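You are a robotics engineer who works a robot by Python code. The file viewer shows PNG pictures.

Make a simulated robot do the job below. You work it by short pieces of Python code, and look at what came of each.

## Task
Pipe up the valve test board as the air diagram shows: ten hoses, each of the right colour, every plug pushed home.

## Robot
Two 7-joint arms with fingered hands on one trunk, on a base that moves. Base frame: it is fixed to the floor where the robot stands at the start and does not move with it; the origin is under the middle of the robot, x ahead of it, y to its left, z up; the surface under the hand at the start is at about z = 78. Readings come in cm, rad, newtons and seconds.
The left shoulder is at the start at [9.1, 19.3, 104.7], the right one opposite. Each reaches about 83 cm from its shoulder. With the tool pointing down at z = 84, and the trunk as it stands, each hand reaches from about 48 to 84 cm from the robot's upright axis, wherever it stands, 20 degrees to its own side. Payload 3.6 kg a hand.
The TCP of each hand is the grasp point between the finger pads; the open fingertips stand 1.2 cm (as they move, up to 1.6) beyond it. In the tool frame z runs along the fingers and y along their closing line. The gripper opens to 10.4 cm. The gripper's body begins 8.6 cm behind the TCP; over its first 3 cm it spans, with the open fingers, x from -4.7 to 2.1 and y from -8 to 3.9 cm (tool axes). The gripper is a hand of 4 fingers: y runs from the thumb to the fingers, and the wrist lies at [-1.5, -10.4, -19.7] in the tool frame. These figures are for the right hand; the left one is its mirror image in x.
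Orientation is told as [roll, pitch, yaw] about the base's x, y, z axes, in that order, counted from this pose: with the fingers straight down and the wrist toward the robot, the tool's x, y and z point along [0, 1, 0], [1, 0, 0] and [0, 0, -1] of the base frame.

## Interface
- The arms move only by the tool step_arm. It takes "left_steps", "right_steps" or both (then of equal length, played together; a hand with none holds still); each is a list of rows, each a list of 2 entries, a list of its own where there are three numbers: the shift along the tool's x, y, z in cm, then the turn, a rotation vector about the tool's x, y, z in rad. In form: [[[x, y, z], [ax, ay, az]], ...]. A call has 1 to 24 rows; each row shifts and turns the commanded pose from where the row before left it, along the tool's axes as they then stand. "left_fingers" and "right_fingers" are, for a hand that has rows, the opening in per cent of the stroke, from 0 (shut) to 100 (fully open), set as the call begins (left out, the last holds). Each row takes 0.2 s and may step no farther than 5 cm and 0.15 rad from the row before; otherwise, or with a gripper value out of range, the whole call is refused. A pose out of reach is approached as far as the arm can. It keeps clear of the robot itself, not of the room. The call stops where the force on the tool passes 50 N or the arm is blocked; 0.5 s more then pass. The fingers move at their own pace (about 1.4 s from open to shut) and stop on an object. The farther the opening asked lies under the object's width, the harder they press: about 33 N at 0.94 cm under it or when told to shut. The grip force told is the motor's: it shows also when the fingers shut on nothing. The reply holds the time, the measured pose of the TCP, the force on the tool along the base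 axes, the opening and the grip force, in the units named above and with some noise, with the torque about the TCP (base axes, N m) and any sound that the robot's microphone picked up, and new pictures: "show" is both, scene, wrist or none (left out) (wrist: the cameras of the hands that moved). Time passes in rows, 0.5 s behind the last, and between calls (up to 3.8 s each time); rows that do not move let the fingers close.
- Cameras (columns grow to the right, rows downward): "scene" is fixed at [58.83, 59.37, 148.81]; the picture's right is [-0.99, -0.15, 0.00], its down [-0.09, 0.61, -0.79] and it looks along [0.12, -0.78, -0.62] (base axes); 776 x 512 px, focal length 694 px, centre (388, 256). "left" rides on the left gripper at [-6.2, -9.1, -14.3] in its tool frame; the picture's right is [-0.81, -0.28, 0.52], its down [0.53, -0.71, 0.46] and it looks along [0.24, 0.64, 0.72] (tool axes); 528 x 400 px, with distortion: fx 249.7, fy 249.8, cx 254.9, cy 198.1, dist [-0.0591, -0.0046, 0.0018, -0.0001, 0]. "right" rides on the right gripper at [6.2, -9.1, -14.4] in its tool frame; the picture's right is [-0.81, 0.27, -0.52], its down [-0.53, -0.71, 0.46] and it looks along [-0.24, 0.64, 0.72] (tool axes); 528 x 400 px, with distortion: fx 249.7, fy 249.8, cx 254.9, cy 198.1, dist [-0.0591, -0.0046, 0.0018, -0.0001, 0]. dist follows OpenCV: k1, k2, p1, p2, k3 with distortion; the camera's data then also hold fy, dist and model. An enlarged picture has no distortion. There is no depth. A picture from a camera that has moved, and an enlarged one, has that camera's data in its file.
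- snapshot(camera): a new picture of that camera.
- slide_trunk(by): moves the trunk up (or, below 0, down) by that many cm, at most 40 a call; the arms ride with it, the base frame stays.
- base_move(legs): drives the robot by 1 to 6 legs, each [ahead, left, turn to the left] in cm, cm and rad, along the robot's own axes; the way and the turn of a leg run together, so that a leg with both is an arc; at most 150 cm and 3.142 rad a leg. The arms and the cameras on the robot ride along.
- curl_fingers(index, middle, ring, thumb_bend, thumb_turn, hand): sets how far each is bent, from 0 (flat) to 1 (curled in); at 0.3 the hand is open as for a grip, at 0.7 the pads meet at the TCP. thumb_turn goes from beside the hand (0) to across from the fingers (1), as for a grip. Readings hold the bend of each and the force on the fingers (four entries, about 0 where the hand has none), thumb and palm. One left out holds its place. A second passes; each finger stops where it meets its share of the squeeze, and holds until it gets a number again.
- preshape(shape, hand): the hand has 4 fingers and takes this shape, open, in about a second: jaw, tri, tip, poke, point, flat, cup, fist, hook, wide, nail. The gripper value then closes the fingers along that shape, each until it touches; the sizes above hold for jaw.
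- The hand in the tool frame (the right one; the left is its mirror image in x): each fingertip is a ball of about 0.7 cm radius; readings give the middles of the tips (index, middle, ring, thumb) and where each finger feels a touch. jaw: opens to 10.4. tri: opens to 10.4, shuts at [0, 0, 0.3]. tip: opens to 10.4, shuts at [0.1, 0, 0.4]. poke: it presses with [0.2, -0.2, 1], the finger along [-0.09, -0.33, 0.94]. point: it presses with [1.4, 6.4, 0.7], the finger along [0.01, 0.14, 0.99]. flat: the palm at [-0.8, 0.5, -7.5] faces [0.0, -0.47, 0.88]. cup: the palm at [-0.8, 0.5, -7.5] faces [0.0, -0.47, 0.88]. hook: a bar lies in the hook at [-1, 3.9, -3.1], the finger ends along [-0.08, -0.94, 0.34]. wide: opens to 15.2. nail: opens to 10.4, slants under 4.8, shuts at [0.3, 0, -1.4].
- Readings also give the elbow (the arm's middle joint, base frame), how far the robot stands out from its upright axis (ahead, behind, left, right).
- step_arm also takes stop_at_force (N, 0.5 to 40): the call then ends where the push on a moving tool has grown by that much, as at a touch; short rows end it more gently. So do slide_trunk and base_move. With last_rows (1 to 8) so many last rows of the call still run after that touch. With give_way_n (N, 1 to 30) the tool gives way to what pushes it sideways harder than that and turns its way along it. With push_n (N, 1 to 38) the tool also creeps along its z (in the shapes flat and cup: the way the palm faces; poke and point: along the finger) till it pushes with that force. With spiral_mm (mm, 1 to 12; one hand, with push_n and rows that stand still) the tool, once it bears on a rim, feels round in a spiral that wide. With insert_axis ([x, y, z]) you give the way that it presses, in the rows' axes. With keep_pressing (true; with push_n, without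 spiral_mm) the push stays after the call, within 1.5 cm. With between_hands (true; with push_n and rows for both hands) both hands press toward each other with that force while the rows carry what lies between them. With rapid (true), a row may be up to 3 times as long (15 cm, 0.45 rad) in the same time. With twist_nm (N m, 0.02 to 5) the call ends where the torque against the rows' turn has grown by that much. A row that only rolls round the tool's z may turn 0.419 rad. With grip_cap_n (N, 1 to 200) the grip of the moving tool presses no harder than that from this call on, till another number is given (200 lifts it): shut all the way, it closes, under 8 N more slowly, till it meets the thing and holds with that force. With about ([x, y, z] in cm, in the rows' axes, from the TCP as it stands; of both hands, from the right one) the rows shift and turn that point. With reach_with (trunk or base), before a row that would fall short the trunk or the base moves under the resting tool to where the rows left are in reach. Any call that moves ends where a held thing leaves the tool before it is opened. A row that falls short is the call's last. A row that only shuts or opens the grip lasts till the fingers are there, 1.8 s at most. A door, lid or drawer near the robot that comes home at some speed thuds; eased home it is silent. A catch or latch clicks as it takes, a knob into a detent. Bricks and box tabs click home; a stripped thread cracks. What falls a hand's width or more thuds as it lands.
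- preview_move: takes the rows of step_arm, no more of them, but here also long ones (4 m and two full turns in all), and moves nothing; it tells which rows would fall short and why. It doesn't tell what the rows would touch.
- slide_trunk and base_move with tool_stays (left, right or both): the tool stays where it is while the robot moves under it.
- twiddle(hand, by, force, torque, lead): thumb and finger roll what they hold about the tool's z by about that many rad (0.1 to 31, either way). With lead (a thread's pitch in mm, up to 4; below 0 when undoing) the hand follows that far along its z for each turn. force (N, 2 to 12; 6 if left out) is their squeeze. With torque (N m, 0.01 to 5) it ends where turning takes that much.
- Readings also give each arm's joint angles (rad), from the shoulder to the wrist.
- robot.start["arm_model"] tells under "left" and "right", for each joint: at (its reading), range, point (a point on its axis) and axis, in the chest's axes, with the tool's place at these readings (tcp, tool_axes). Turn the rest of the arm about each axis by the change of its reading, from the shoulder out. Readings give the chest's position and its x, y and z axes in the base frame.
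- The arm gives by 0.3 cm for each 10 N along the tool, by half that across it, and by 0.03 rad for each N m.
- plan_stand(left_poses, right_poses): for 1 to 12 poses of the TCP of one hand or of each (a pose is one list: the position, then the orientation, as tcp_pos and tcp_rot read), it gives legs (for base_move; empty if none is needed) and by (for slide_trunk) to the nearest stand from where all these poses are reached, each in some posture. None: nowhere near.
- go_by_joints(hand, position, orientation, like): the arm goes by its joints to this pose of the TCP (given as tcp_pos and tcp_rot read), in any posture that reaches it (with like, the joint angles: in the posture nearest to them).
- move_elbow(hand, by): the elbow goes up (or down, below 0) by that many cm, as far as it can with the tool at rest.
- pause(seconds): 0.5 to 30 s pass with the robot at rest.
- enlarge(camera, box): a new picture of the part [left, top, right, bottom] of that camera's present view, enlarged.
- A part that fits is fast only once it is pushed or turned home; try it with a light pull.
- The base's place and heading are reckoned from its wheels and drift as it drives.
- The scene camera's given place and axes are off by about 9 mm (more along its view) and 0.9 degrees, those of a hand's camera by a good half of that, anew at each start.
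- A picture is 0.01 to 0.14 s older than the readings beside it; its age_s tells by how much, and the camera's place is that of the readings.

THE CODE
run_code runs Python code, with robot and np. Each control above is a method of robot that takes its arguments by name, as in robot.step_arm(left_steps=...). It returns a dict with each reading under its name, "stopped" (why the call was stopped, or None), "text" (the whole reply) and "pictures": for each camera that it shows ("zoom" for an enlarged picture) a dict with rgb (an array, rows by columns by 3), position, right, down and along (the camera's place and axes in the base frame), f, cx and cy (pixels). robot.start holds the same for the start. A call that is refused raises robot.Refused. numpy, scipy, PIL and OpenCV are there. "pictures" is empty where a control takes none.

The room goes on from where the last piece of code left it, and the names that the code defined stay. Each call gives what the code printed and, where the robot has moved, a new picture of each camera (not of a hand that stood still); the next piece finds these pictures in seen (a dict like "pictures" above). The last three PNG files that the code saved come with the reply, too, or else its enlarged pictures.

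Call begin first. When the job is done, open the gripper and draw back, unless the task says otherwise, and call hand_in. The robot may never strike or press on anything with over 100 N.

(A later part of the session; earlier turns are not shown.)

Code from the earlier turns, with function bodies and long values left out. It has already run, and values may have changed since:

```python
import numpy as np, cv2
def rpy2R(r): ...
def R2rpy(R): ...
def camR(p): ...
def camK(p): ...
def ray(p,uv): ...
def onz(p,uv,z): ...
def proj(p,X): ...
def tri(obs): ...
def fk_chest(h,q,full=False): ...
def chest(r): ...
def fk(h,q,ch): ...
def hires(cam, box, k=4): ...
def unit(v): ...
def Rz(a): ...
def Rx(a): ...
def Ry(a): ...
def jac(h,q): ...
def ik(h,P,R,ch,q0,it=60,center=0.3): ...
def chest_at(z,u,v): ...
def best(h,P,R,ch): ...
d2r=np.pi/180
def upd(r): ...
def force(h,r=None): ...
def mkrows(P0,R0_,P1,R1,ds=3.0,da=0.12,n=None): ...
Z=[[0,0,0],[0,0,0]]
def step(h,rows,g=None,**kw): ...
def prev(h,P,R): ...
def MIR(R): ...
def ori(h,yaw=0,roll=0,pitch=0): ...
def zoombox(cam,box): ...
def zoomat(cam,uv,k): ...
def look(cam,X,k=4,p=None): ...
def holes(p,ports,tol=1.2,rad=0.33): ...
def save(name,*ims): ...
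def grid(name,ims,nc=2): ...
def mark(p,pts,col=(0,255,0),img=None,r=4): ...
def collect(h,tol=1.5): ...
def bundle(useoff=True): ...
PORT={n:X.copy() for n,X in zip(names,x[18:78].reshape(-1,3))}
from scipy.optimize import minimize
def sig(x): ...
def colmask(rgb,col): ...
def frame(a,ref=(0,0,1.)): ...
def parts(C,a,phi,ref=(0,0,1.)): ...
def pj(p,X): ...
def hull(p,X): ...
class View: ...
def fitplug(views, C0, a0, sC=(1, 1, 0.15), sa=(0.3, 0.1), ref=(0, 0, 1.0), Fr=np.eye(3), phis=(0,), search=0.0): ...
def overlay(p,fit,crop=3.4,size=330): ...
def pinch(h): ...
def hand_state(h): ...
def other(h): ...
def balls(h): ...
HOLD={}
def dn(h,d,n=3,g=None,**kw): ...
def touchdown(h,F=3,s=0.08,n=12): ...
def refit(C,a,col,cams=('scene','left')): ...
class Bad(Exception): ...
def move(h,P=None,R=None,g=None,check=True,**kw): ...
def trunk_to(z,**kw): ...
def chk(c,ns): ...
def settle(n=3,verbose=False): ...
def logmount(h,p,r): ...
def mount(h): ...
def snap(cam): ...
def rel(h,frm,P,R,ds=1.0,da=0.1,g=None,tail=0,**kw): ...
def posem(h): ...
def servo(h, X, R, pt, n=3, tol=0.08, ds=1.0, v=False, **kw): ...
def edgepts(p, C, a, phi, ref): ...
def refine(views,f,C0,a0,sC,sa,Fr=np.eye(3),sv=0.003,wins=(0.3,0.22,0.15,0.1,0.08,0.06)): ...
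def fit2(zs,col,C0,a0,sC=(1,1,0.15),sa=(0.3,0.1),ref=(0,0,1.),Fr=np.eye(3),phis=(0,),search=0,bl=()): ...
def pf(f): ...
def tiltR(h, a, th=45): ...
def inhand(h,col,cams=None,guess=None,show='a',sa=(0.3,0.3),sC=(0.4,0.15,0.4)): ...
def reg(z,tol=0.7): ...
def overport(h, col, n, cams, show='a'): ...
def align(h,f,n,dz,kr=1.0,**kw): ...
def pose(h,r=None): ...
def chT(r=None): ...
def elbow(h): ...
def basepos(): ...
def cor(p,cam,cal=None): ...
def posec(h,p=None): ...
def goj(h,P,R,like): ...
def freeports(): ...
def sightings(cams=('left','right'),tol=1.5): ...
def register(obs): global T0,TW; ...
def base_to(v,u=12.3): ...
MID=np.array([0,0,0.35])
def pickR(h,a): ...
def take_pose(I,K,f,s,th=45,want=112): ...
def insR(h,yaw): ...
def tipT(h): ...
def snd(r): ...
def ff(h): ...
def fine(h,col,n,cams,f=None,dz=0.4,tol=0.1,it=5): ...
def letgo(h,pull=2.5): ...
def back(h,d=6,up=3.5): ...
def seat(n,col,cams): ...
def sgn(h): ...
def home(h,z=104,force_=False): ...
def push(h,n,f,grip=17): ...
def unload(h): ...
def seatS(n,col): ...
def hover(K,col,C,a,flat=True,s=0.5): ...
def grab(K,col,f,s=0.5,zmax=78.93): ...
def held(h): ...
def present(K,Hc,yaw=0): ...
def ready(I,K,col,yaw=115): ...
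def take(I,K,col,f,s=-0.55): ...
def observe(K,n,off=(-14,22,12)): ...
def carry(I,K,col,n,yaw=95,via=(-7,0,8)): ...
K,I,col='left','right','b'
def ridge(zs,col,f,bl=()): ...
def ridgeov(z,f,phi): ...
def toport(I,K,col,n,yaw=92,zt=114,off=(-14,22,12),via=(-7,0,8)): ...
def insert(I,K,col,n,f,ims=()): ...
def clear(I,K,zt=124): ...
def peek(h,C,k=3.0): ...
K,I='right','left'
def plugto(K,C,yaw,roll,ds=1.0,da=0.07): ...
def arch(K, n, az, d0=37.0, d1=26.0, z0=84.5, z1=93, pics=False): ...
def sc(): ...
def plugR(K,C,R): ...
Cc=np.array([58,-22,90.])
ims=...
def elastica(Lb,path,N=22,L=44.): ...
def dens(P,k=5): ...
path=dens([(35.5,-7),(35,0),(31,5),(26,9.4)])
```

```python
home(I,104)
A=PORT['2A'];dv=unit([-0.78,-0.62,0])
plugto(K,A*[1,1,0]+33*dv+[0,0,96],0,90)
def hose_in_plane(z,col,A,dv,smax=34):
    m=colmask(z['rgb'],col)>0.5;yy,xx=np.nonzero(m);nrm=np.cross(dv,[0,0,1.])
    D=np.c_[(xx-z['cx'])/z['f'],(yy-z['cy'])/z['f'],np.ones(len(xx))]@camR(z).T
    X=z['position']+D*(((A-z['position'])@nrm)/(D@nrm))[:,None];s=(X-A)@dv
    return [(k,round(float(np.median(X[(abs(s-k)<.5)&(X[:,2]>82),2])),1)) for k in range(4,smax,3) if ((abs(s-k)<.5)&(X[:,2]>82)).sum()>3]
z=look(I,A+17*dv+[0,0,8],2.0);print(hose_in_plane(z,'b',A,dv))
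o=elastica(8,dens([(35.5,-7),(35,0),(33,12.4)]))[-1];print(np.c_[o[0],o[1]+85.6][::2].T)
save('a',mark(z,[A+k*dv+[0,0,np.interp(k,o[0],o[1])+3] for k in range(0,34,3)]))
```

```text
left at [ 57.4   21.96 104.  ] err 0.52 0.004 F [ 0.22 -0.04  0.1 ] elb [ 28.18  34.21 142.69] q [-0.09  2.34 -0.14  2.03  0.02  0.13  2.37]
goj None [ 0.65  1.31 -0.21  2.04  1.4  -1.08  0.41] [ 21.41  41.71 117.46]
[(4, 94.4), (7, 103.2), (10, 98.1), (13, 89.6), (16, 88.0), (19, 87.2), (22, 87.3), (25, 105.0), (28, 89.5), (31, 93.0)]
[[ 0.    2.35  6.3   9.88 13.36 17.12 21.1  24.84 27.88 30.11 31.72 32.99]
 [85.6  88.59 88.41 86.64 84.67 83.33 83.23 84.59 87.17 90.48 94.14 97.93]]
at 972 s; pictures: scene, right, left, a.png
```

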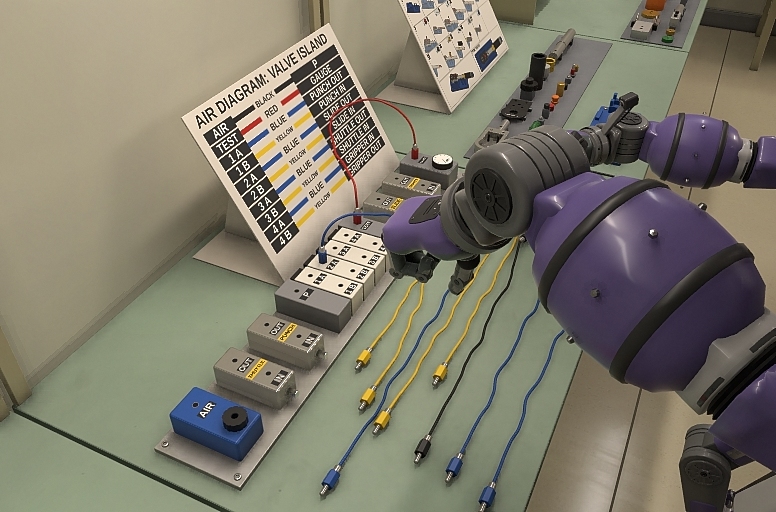

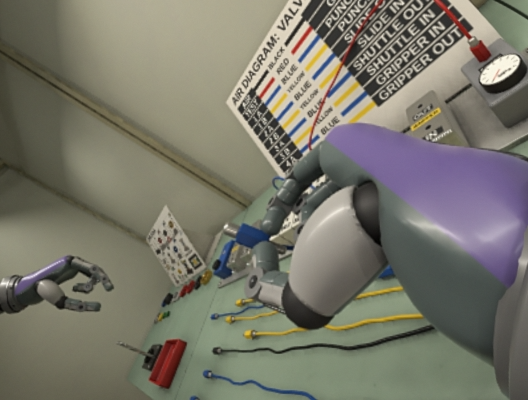

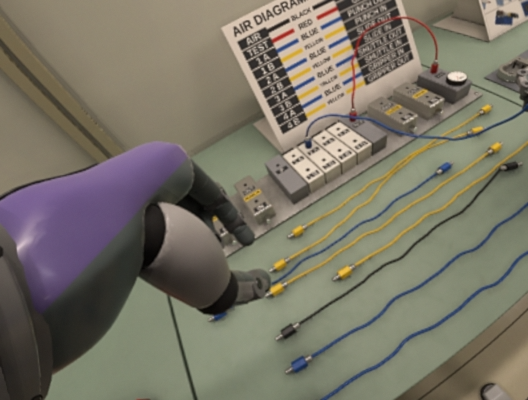

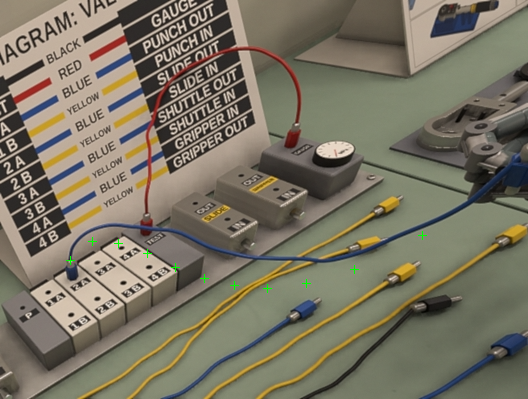

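```python
M=A*[1,1,0]+19*dv;RL=ori(I,52,0,0)
step(I,[Z],g=75,grip_cap_n=3)
move(I,M+[0,2,97],RL,quiet=True);move(I,M+[0,0,84.8],RL,ds=1.5,stop_at_force=3)
y0=snap(I)
step(I,[Z]*3,g=3);y1=snap(I);print(ff(I))
move(I,M+[0,0,92],RL,ds=1.0,stop_at_force=3,quiet=True);y2=snap(I);held(K)
save('a',y0,y1,y2)
```

```text
left at [68.5  -9.68 84.79] err 0.15 0.006 F [ 0.12 -0.07 -0.5 ] elb [ 40.25  16.78 104.6 ] q [ 1.16  0.24 -0.94  1.25  0.89 -1.   -0.23]
(0.1, 0.1)
at 988 s; pictures: scene, left, a.png
```

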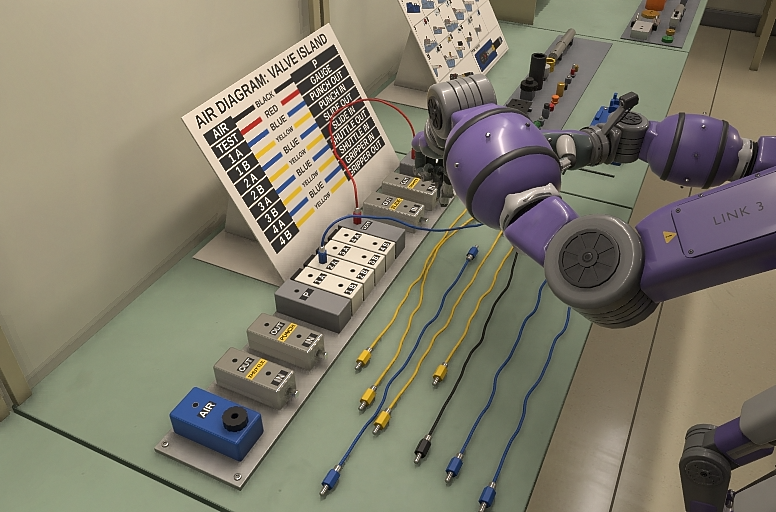

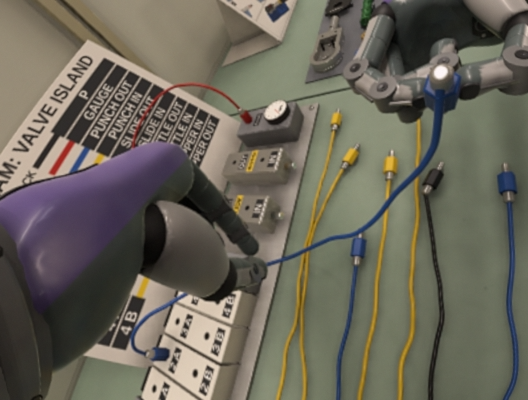

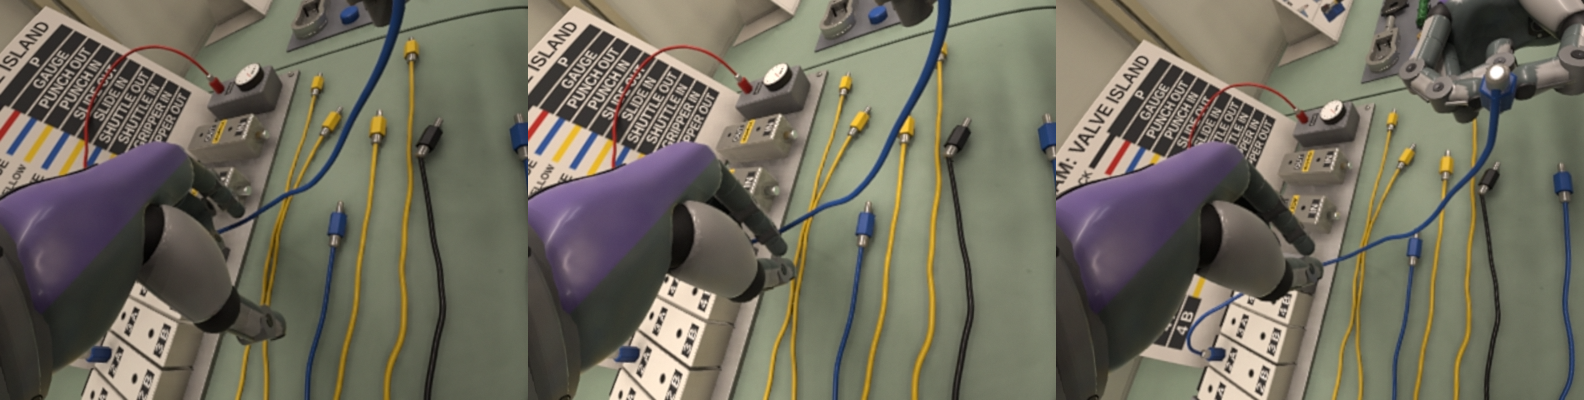

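```python
open('/workdir/lib.py','a').write('''
def carve(ps,col,lo,hi,res=0.4,need=None):
    g=np.mgrid[lo[0]:hi[0]:res,lo[1]:hi[1]:res,lo[2]:hi[2]:res].reshape(3,-1).T;cnt=np.zeros(len(g))
    for p in ps:
        dt=cv2.distanceTransform((colmask(p['rgb'],col)<.4).astype(np.uint8),cv2.DIST_L2,3);H,W=dt.shape
        c=(g-p['position'])@camR(p);x=c[:,0]/c[:,2];y=c[:,1]/c[:,2];r2=x*x+y*y;d=p.get('dist',None)
        k=1 if d is None else 1+d[0]*r2+d[1]*r2*r2
        u=x*k*p['f']+p['cx'];v=y*k*p['f']+p['cy'];ok=(c[:,2]>2)&(r2<2.2)&(u>0)&(u<W-1)&(v>0)&(v<H-1)
        cnt[ok]+=dt[np.round(v[ok]).astype(int),np.round(u[ok]).astype(int)]*c[ok,2]/p['f']<0.25
    return g[cnt>=(need or len(ps))]
''')
src=open('/workdir/lib.py').read();exec(src[src.rindex('def carve'):])
X=carve([z,y2,look('scene',M+[0,0,86],3),y0],'b',(56,-22,80),(84,4,98),need=3)
s=(X-A)@dv;nrm=np.cross(dv,[0,0,1.])
for k in range(4,33,2):
    m=abs(s-k)<.6
    if m.sum(): print(k,m.sum(),np.median(X[m],0),'side %.1f'%np.median((X[m]-A)@nrm),X[m].std(0))
save('a',np.zeros((8,8,3),np.uint8))
```

```text
4 35 [81.2 -1.2 89.6] side -1.0 [0.63 0.76 0.66]
6 12 [80.  -3.  89.2] side -2.0 [0.36 0.48 0.47]
8 12 [78.6 -4.4 88.8] side -2.2 [0.38 0.36 0.34]
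10 1 [77.2 -5.2 88.4] side -2.0 [0. 0. 0.]
16 2 [ 74.  -11.8  83. ] side -5.1 [0.  0.2 0.2]
18 68 [64.  -2.4 81.2] side 8.5 [2.36 2.96 1.6 ]
20 79 [63.6 -5.2 82. ] side 6.5 [2.08 2.61 1.97]
22 132 [63.6 -8.  82.8] side 4.3 [1.07 1.47 2.05]
24 103 [ 64.  -11.6  82. ] side 1.5 [0.66 1.1  2.13]
26 53 [ 62.8 -13.2  88.4] side 0.7 [0.93 0.95 4.46]
28 31 [ 60.4 -13.6  92. ] side 1.9 [0.69 0.69 1.39]
30 62 [ 58.4 -14.8  94.6] side 2.5 [0.48 0.6  1.45]
32 96 [ 58.4 -17.6  95.6] side 0.2 [0.77 1.14 2.14]
at 988 s; pictures: a.png
```

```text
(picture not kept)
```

```python
step(I,[Z],g=75)
move(I,M+[-2,5,102],RL,quiet=True)
plugto(K,A*[1,1,0]+35*dv+[0,0,100],0,90)
pa=snap(I);move(I,M+[-6,22,100],ori(I,10,20,0),quiet=True);pb=snap(I)
X=carve([pa,pb],'b',(54,-24,84),(84,4,103));s=(X-A)@dv
for k in range(8,33,2):
    m=abs(s-k)<.6
    if m.sum(): print(k,m.sum(),np.median(X[m],0),'side %.1f'%np.median((X[m]-A)@nrm),X[m].std(0))
save('a',pa)
```

```text
left at [62.13 12.21 99.91] err 0.52 0.005 F [0.32 0.31 0.1 ] elb [ 29.39  34.77 108.35] q [ 0.89  0.88 -0.43  1.94  1.09 -1.24  0.53]
8 14 [78.8 -4.8 88.4] side -2.6 [0.43 0.43 0.7 ]
10 34 [77.6 -6.4 88. ] side -3.1 [0.56 0.63 0.86]
12 39 [76.  -7.6 88.4] side -3.1 [0.46 0.58 0.87]
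14 34 [74.4 -8.8 87.6] side -3.0 [0.47 0.51 0.89]
16 44 [72.4 -9.6 87.2] side -2.4 [3.54 4.17 1.25]
18 86 [63.2 -1.2 86.6] side 10.0 [3.92 5.01 1.53]
20 35 [ 69.2 -12.   87.2] side -2.3 [3.47 4.19 5.47]
22 57 [62.8 -6.8 88. ] side 5.7 [2.91 3.48 5.92]
24 53 [ 63.2 -10.4  87.6] side 2.7 [1.91 2.45 4.53]
26 28 [ 64.2 -15.2  88.8] side -1.7 [1.33 1.42 3.52]
28 58 [ 61.6 -15.6  91.6] side -0.2 [1.29 1.75 4.42]
30 67 [ 60.8 -17.6  92. ] side -1.4 [0.64 0.72 1.61]
32 20 [ 59.6 -18.8  93.2] side -1.5 [0.38 0.52 0.73]
at 994 s; pictures: scene, right, left, a.png
```

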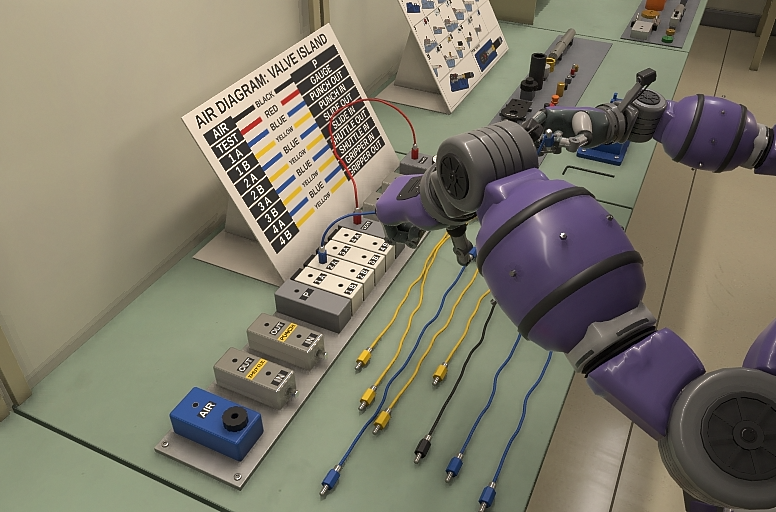

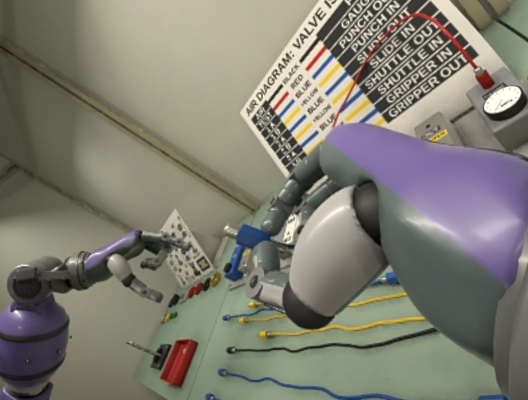

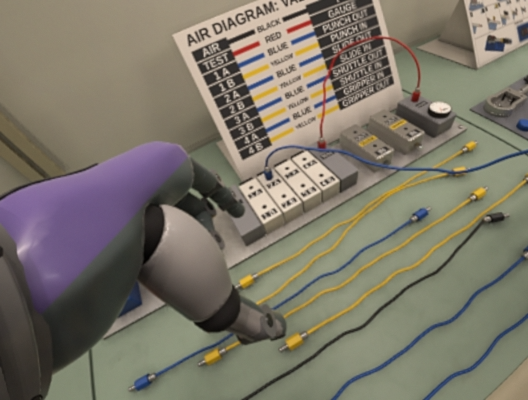

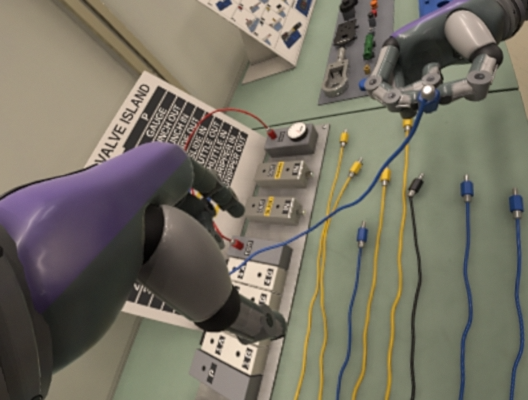

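```python
M=np.array([69.2,-12,0])
move(I,M+[-1,3,99],RL,quiet=True);move(I,M+[0,0,94],RL,quiet=True);move(I,M+[0,0,83.8],RL,ds=1.5,stop_at_force=3,quiet=True)
y0=snap(I)
step(I,[Z]*3,g=2);y1=snap(I)
move(I,M+[0,0,93],RL,ds=1.0,stop_at_force=3,quiet=True);y2=snap(I);held(K)
save('a',y0,y1,y2)
```

```text
at 1009 s; pictures: scene, left, a.png
```

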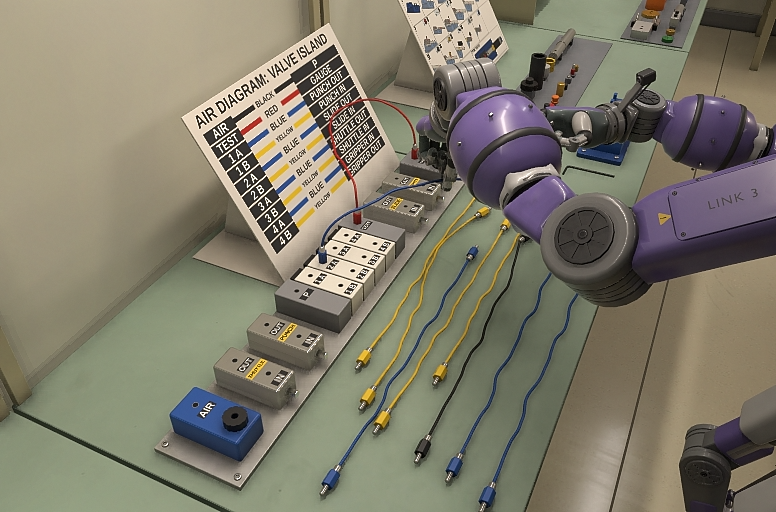

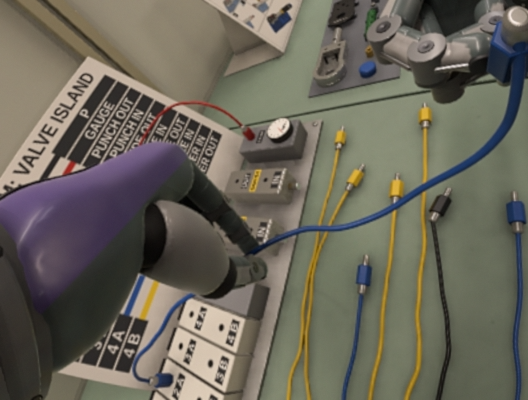

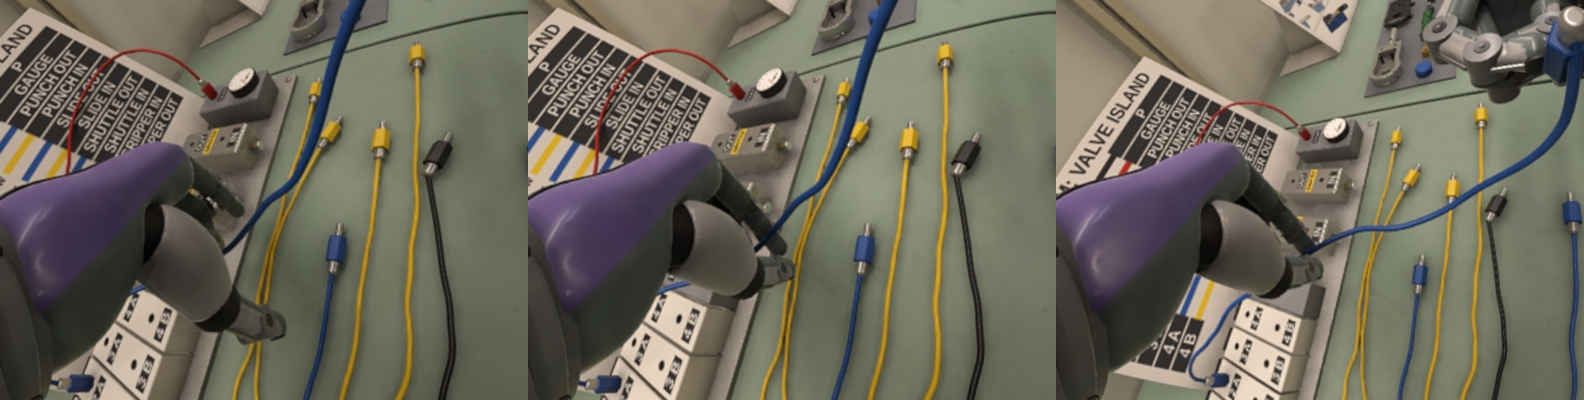

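```python
move(I,(69,-11.5,98),RL,ds=1.0,quiet=True)
plugto(K,(58.5,-19,93),0,90)
move(I,(69,-11,101),RL,ds=1.0,quiet=True)
plugto(K,(62,-17,90.5),0,90)
move(I,(70,-9.5,101.5),RL,ds=1.0,quiet=True);y0=snap(K)
step(I,[Z]*3,g=50);y1=snap(K)
move(I,(69,-7,108),RL,ds=1.0,quiet=True)
move(I,(60,10,106),ori(I,30,10,0),quiet=True);held(K)
save('a',y0,y1)
```

```text
at 1022 s; pictures: scene, right, left, a.png
```

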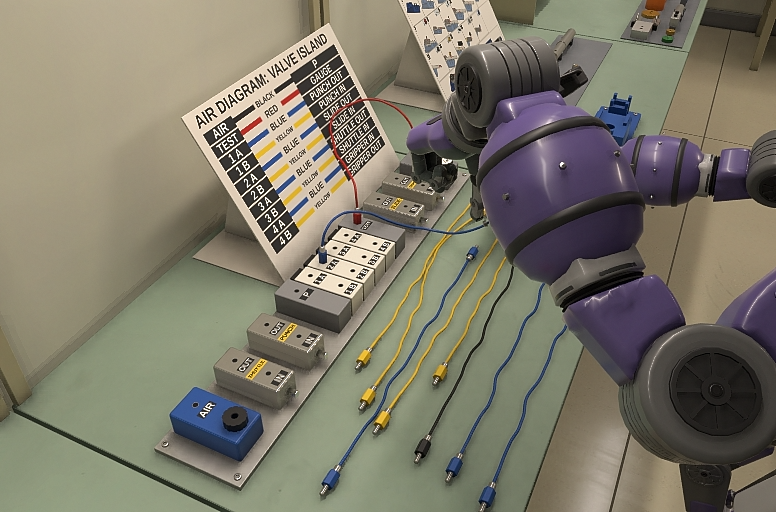

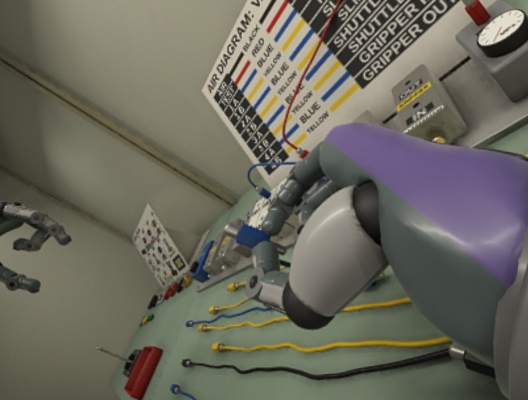

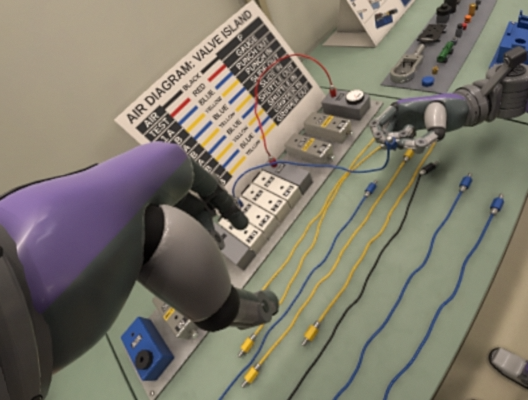

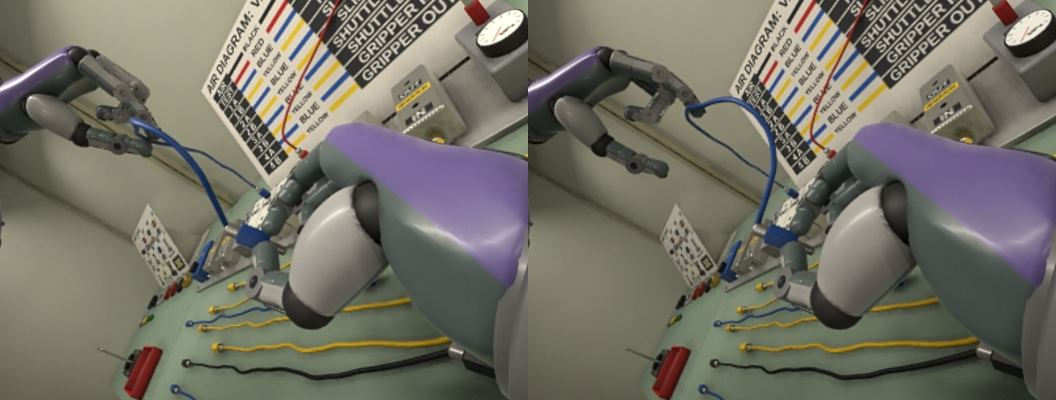

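```python
move(I,(56,26,106),ori(I,30,10,0),quiet=True)
plugto(K,(60,-15,97),0,90)
plugto(K,(59,3,97),0,90)
f,i3=ready(I,K,col)
save('a',*i3,look(I,f['C'],3))
```

```text
left at [ 55.25   4.63 104.55] err 0.12 0.006 F [ 0.72 -0.3   0.3 ] elb [ 26.93  35.72 107.51] q [ 0.77  0.91 -0.33  2.2   1.59 -1.16 -1.51]
inhand C [ 0.87  0.06 -0.44] a [-0.92 -0.08 -0.39] theta -112.9 tip [-1.25 -0.11 -1.33] phi 0.31 [47. 44.] [0.   0.03]
at 1035 s; pictures: scene, right, left, a.png
```

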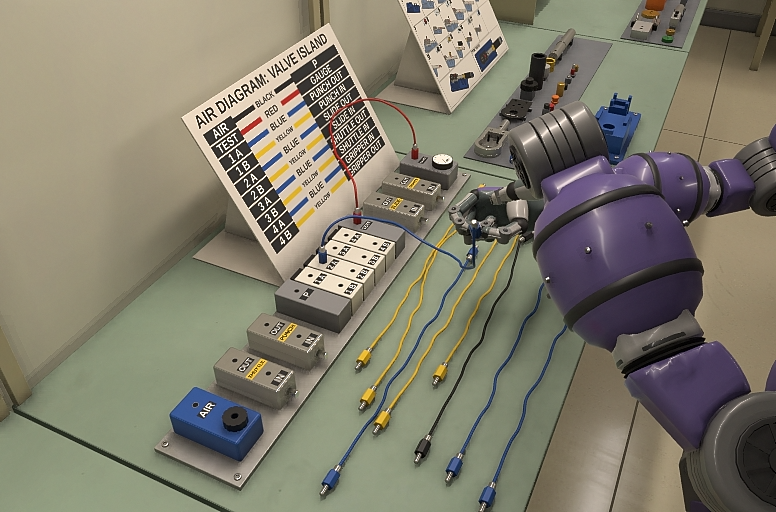

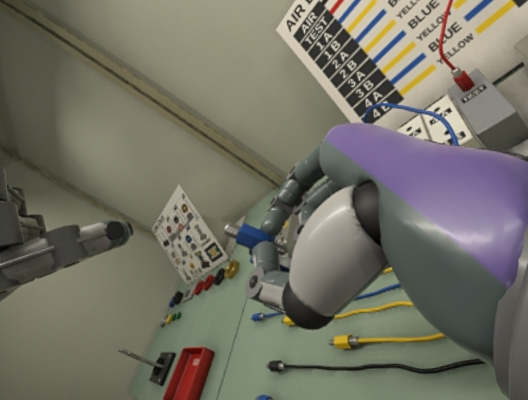

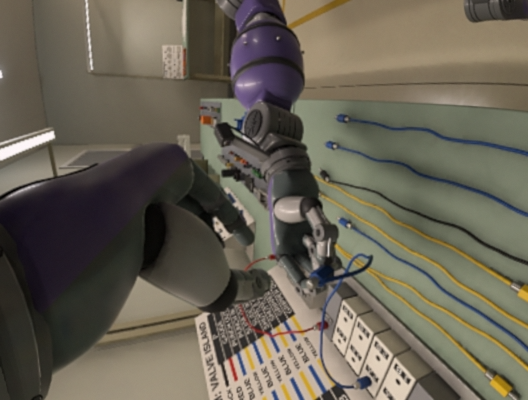

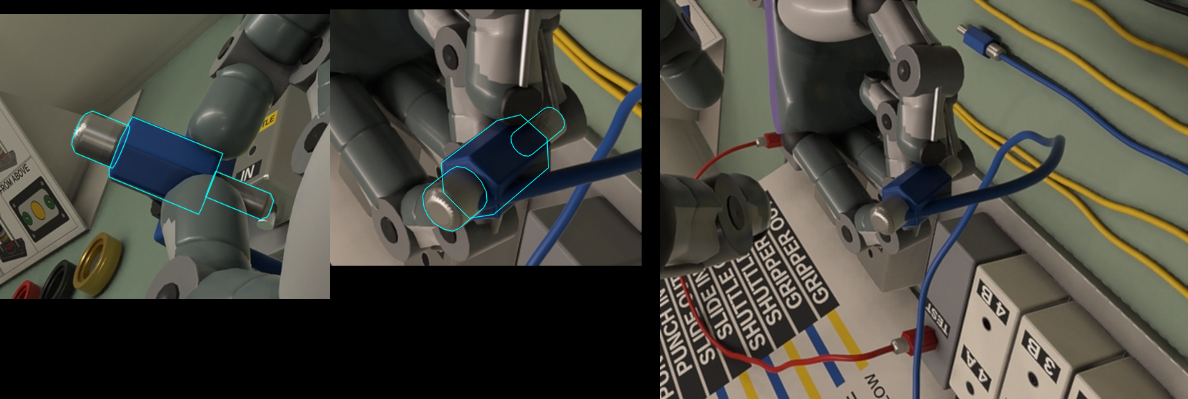

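```python
print(I,K,col,pf(f));hand_state(K);hand_state(I)
f,ims=inhand(K,col,[K,I],sa=(0.2,0.2),show=None)
save('a',*ims);save('b',snap('scene'),snap('left'),snap('right'))
```

```text
left right b C [59.28  3.48 96.99] a [-0.08 -0.39 -0.92] phi 0.31 inl [47. 44.] off [0.   0.03]
right pinch [59.06  2.59 96.35] w 0.7 gf 4.9 ff [3.9, 0.0, 0.0, 0.1, 4.2, 0.0] F [ 0.22 -0.04 -0.8 ] tips [0.28, 0.96, -1.45] [0.29, -1.15, -1.47]
left pinch [ 55.47   4.5  104.3 ] w 1.88 gf 0.0 ff [0.0, 0.0, 0.0, 0.0, 0.1, 0.0] F [ 0.72 -0.3   0.3 ] tips [0.02, 1.82, 0.37] [-0.02, -1.78, 0.34]
inhand C [ 0.86  0.08 -0.41] a [-0.92 -0.08 -0.39] theta -112.9 tip [-1.26 -0.1  -1.3 ] phi 0.31 [46. 44.] [0.   0.01]
at 1035 s; pictures: a.png, b.png
```

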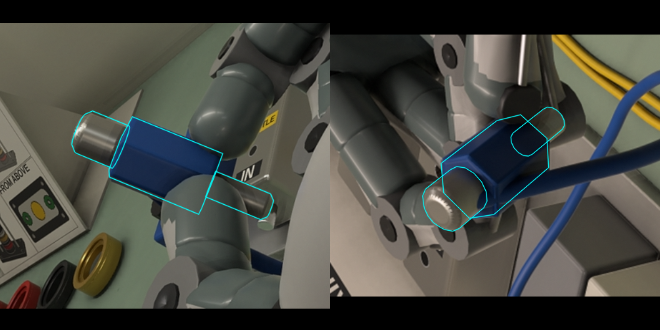

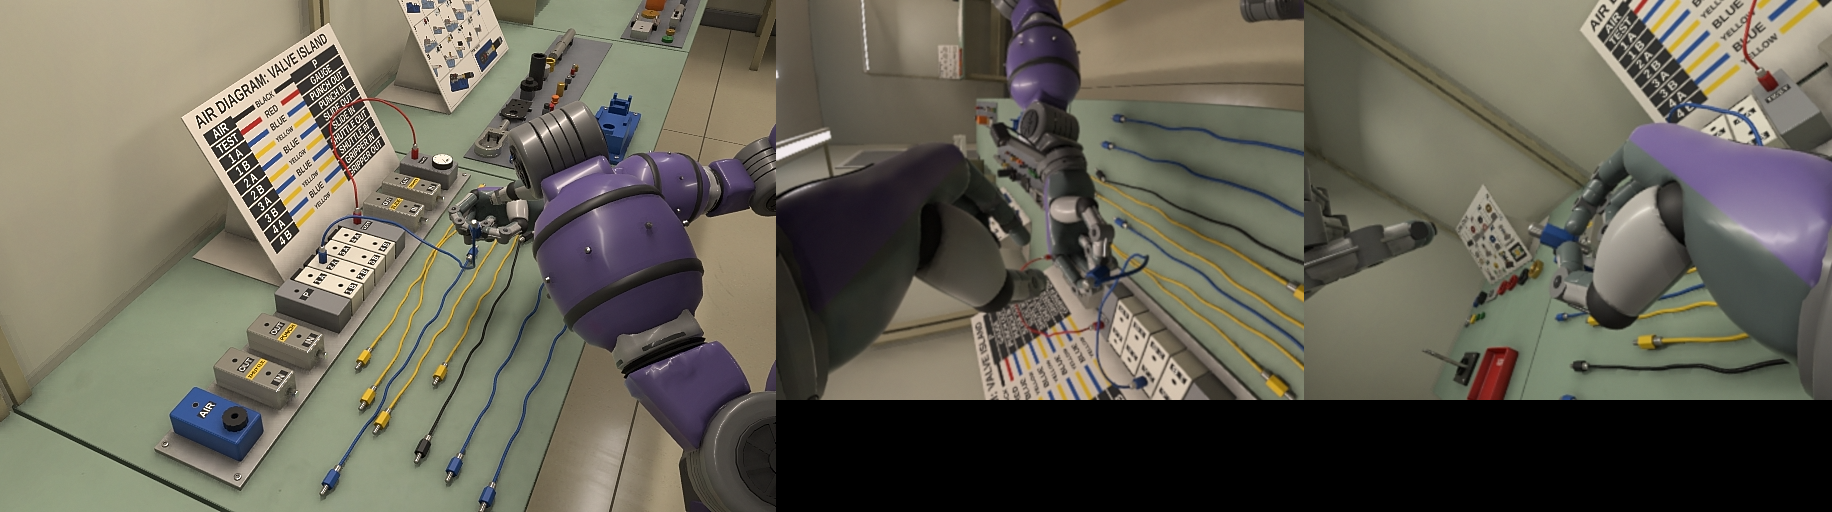

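```python
G,R,ang=take_pose(I,K,f,-0.55);print(G,ang);print(R.T)
print(prev(I,G-R@MID,R)['text'][:300])
z1=look(I,f['C'],3);z2=look('scene',f['C'],8);z3=look(K,f['C'],2)
pts=[G+1.8*R[:,1],G-1.8*R[:,1],G]
grid('a',[mark(z1,pts),mark(z2,pts),mark(z3,pts)],2)
```

```text
[59.34  3.72 97.48] 136.43412379360564
[[ 0.52 -0.23  0.82]
 [-0.75 -0.59  0.31]
 [ 0.41 -0.78 -0.48]]
every row is in reach
left fingertips at the last pose, as now bent (base frame): [[56.2, -14.6, 98.0], [57.7, -9.8, 100.4], [58.5, -9.6, 102.0], [59.4, -13.3, 96.9]]
at 1035 s; pictures: scene, a.png
```

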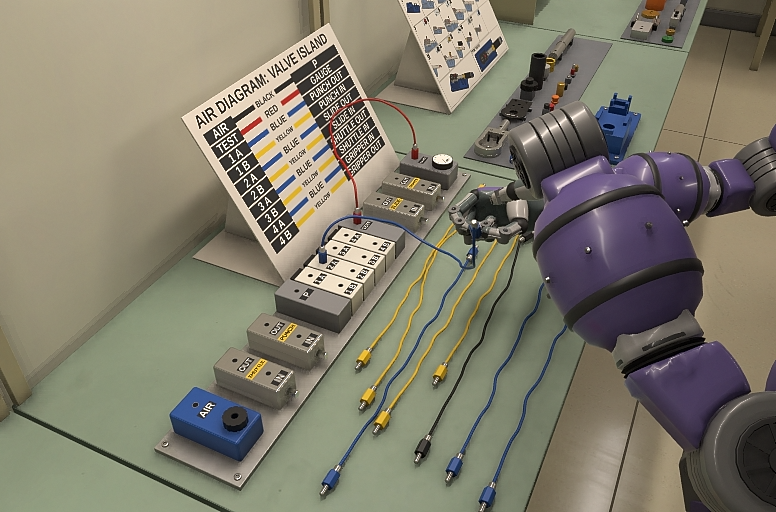

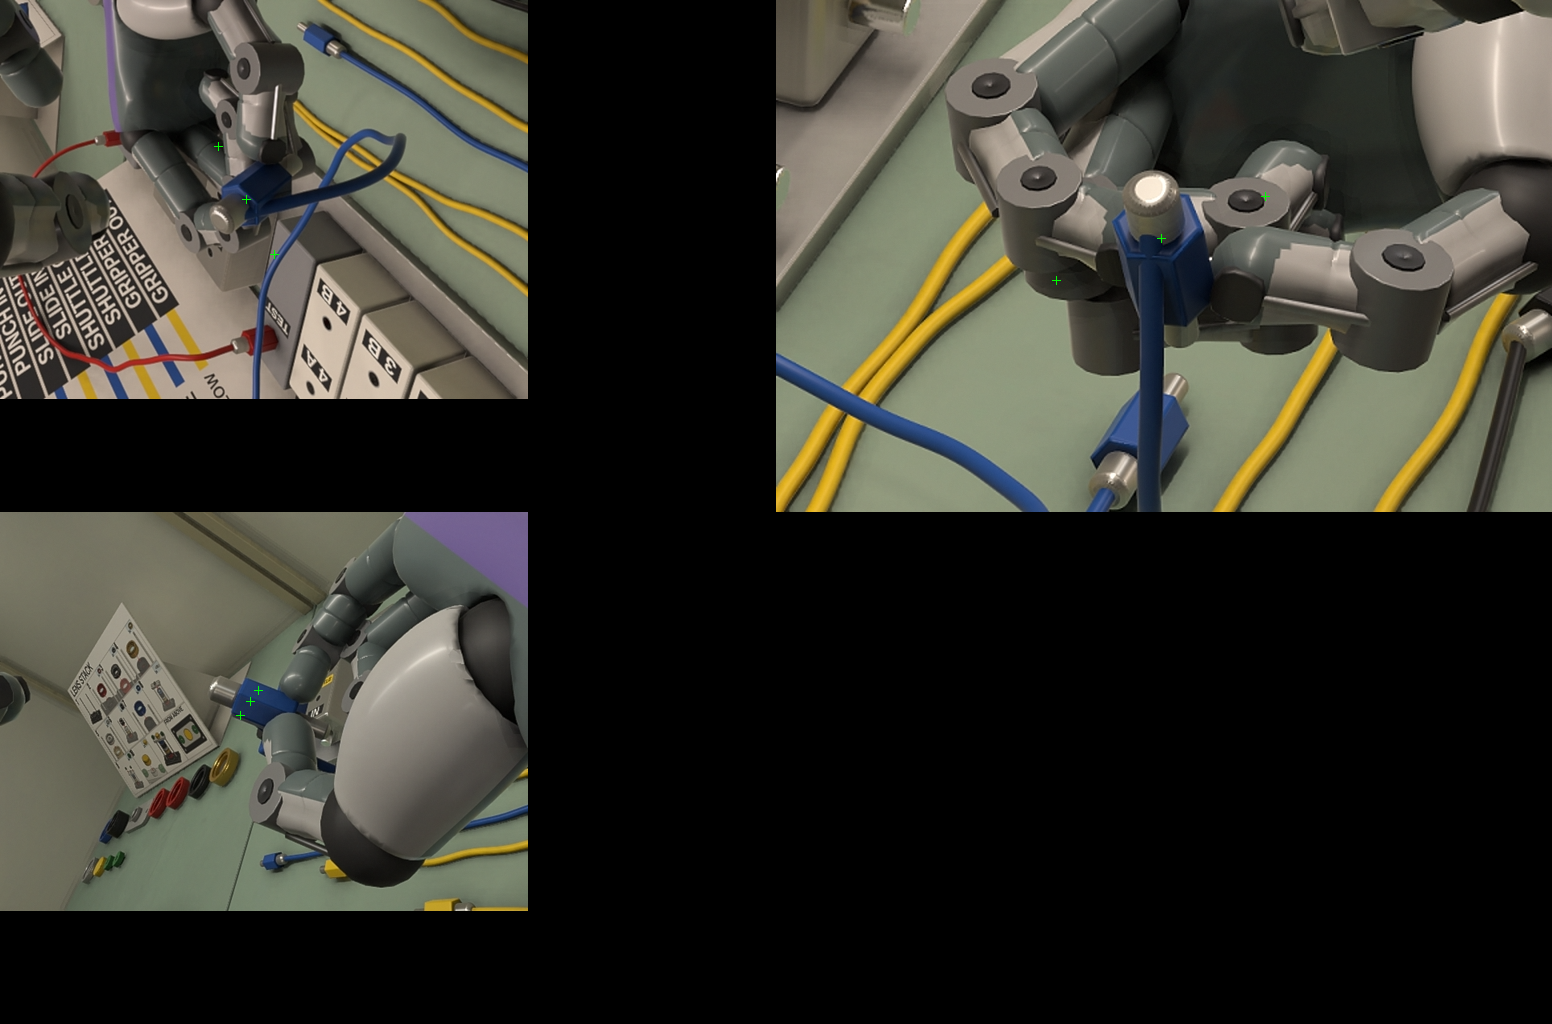

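```python
SCn=snap('scene')
X,e=tri([(SCn,(471,265)),(z1,(402,150))]);print(X,e)
a=f['a'];J=f['C']-1.0*a
# hose direction near the plug: intersection of the two planes
def plane(p,uv1,uv2): return unit(np.cross(ray(p,uv1)[1],ray(p,uv2)[1]))
n1=plane(z1,(275,207),(340,190));n2=plane(z2,(374,280),(375,420));d=unit(np.cross(n1,n2));d*=np.sign(d[1]);print('hose dir',d,'angle to pin',np.arccos(d@a)/d2r)
RK=pose(K)[1];w=-RK[:,2];t=-RK[:,1];dd=d-a*(a@d);ww=unit(w-a*(a@w));tt=unit(t-a*(a@t));print('az',np.arctan2(dd@tt,dd@ww)/d2r)
for want in (76,136,196):
    G,R,ang=take_pose(I,K,f,-0.55,want=want) if want<180 else take_pose(I,K,f,-0.55,want=-164)
    th=G-1.32*R[:,1];q=th-J;print(ang,'thumb to hose',np.linalg.norm(q-d*max(0,q@d)),R.T[2],prev(I,G-R@MID,R)['text'][:200])
save('a',mark(z1,[J+d*k for k in range(5)]),mark(z2,[J+d*k for k in range(5)]))
```

```text
[59.71  2.46 90.15] [0.13840535887335956, 0.1384053588733698]
hose dir [-0.11  0.05 -0.99] angle to pin 25.753535630428434
az 174.45062998672253
80.4207981241629 thumb to hose 0.9970140129172433 [ 0.63 -0.16 -0.76] every row is in reach
left fingertips at the last pose, as now bent (base frame): [[57.7, -15.6, 98.0], [55.7, -11.7, 101.6], [56.7, -10.9, 102.9], [57.9, -12.3, 96.8]]
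136.43412379360564 thumb to hose 1.1778530270435734 [ 0.41 -0.78 -0.48] every row is in reach
left fingertips at the last pose, as now bent (base frame): [[56.2, -14.6, 98.0], [57.7, -9.8, 100.4], [58.5, -9.6, 102.0], [59.4, -13.3, 96.9]]
-160.53220179007042 thumb to hose 1.3833340593065355 [-0.28 -0.89 -0.37] left hand would fall short: row 7, 8 (row 7: joint 6, 7 at its end (1 is at the shoulder); short by 0.8 cm and 0.14 rad; the last pose is in reach with the trunk moved by -10.0 cm; with reach_with the
at 1035 s; pictures: scene, a.png
```

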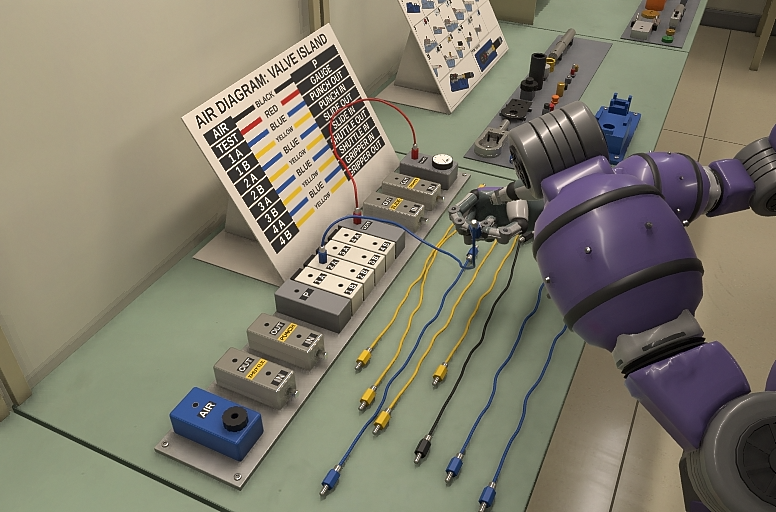

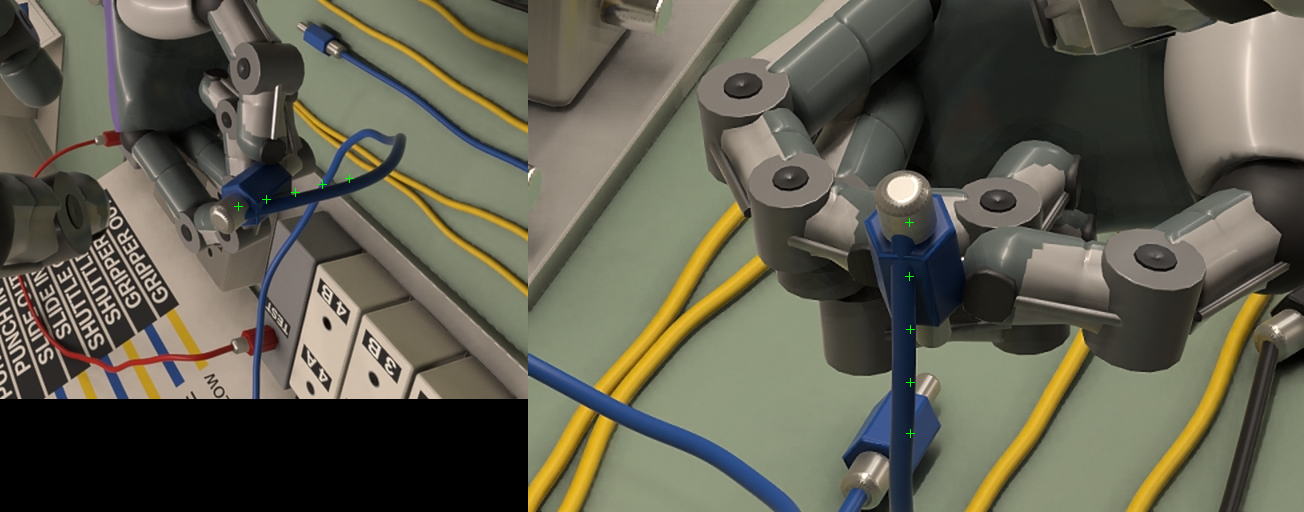

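```python
f,ims=take(I,K,col,f)
grid('a',ims,3);save('b',look('scene',f['C'],6))
```

```text
take angle 136
offset in tool [0.01 0.09 0.12] a [-0.71 -0.05  0.71] [40. 21.]
closed (5.3, 6.2) [-0.18, 1.2, 0.54] [0.01, -1.15, 0.3] K (3.7, 4.4)
inhand C [-0.33  0.12  0.83] a [-0.71 -0.04  0.7 ] theta 45.6 tip [-1.97  0.02  2.44] phi -0.05 [37. 46.] [0.   0.04]
at 1045 s; pictures: scene, right, left, a.png, b.png
```

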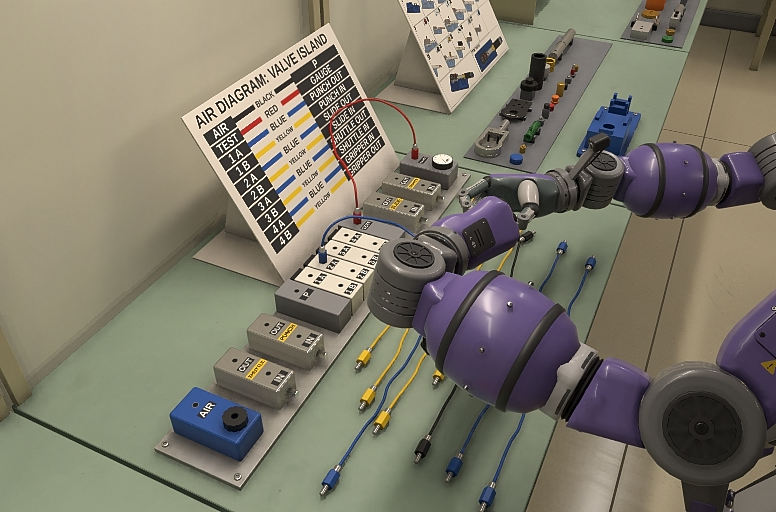

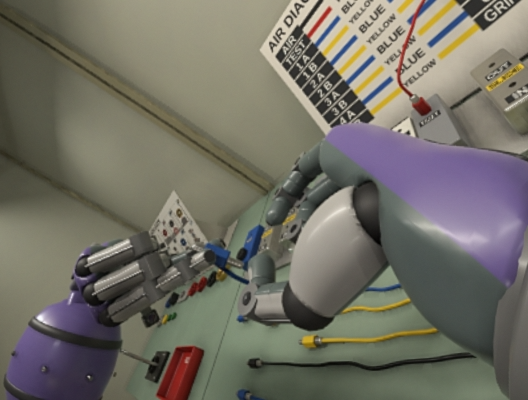

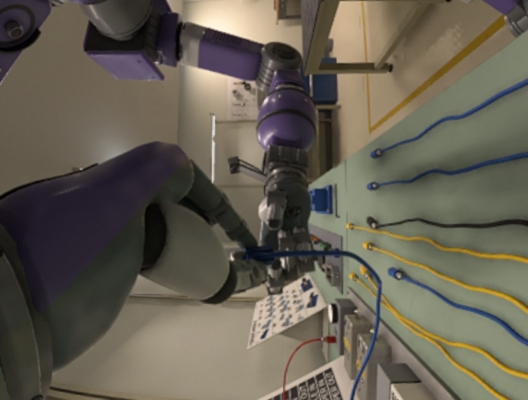

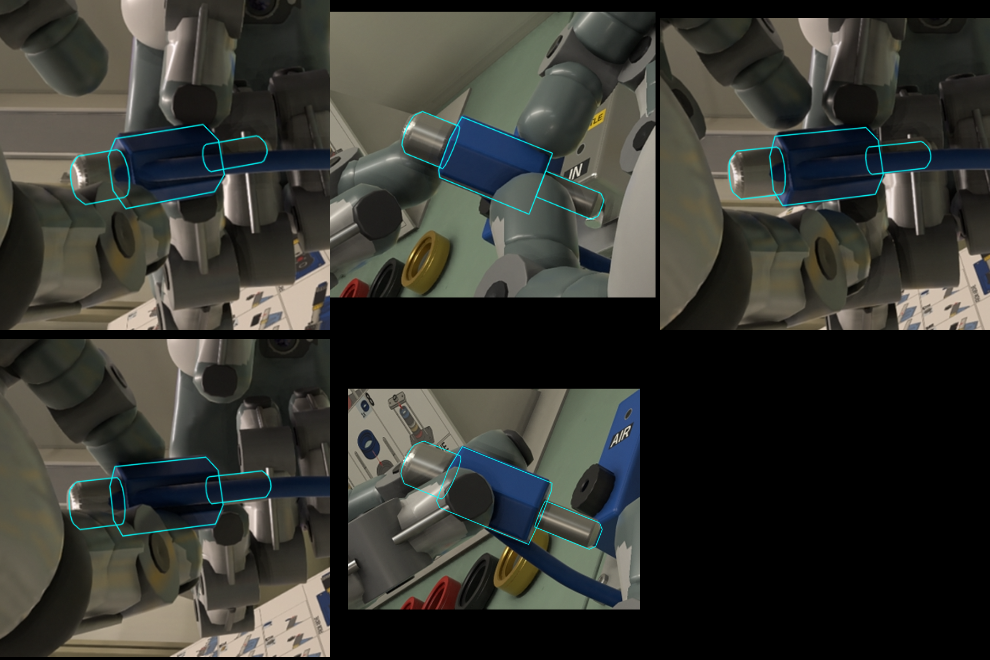

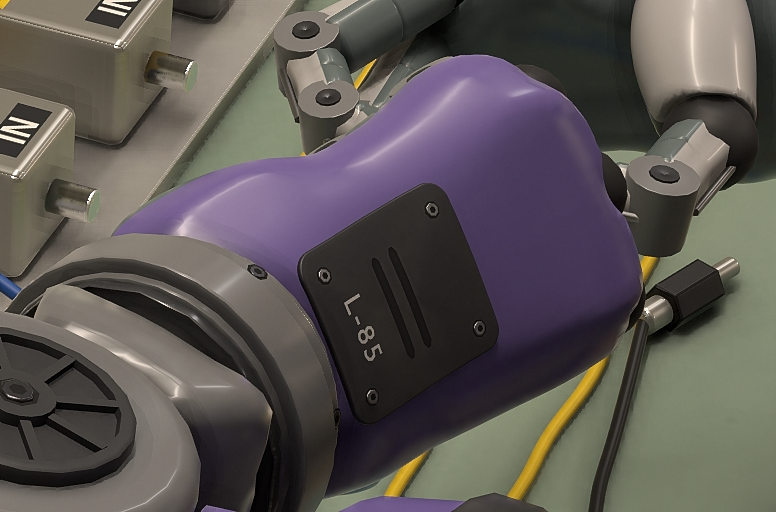

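```python
n='SLIDE_OUT'
P,R=pose(K);move(K,P+[-2,-8,3],None,quiet=True)
move(I,[63,-3,98],insR(I,95),ds=1.5,quiet=True);held(I)
observe(K,n,(-14,22,12))
move(I,[66,-12,98],insR(I,70),ds=1.5,quiet=True);held(I)
trunk_to(115,tool_stays='both');held(I)
for yaw in (50,60,70,92):
    R=insR(I,yaw);print(yaw,prev(I,PORT[n]+[0,0,-1.4]-R@tipT(I),R)['text'][:160])
save('a',snap(I),snap(K))
```

```text
right at [ 69.51 -39.02  94.7 ] err 0.19 0.011 F [ 0.82 -0.27  0.3 ] elb [ 27.22 -51.31 107.07] q [ 0.71  0.92 -0.27  1.42  1.9  -0.98 -2.32]
trunk [15.04, -12.93, 114.69] None
50 every row is in reach
left fingertips at the last pose, as now bent (base frame): [[75.0, -41.9, 84.0], [70.8, -42.0, 88.9], [71.4, -41.5, 90.6], [74.1, -39.8, 
60 every row is in reach
left fingertips at the last pose, as now bent (base frame): [[74.8, -41.9, 84.0], [70.7, -41.3, 88.9], [71.3, -40.9, 90.6], [74.3, -39.7, 
70 every row is in reach
left fingertips at the last pose, as now bent (base frame): [[74.6, -41.9, 84.0], [70.7, -40.6, 88.9], [71.4, -40.3, 90.6], [74.5, -39.6, 
92 every row is in reach
left fingertips at the last pose, as now bent (base frame): [[74.2, -41.8, 84.0], [71.1, -39.1, 88.9], [71.9, -39.1, 90.6], [75.0, -39.6,
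at 1059 s; pictures: scene, right, left, a.png
```

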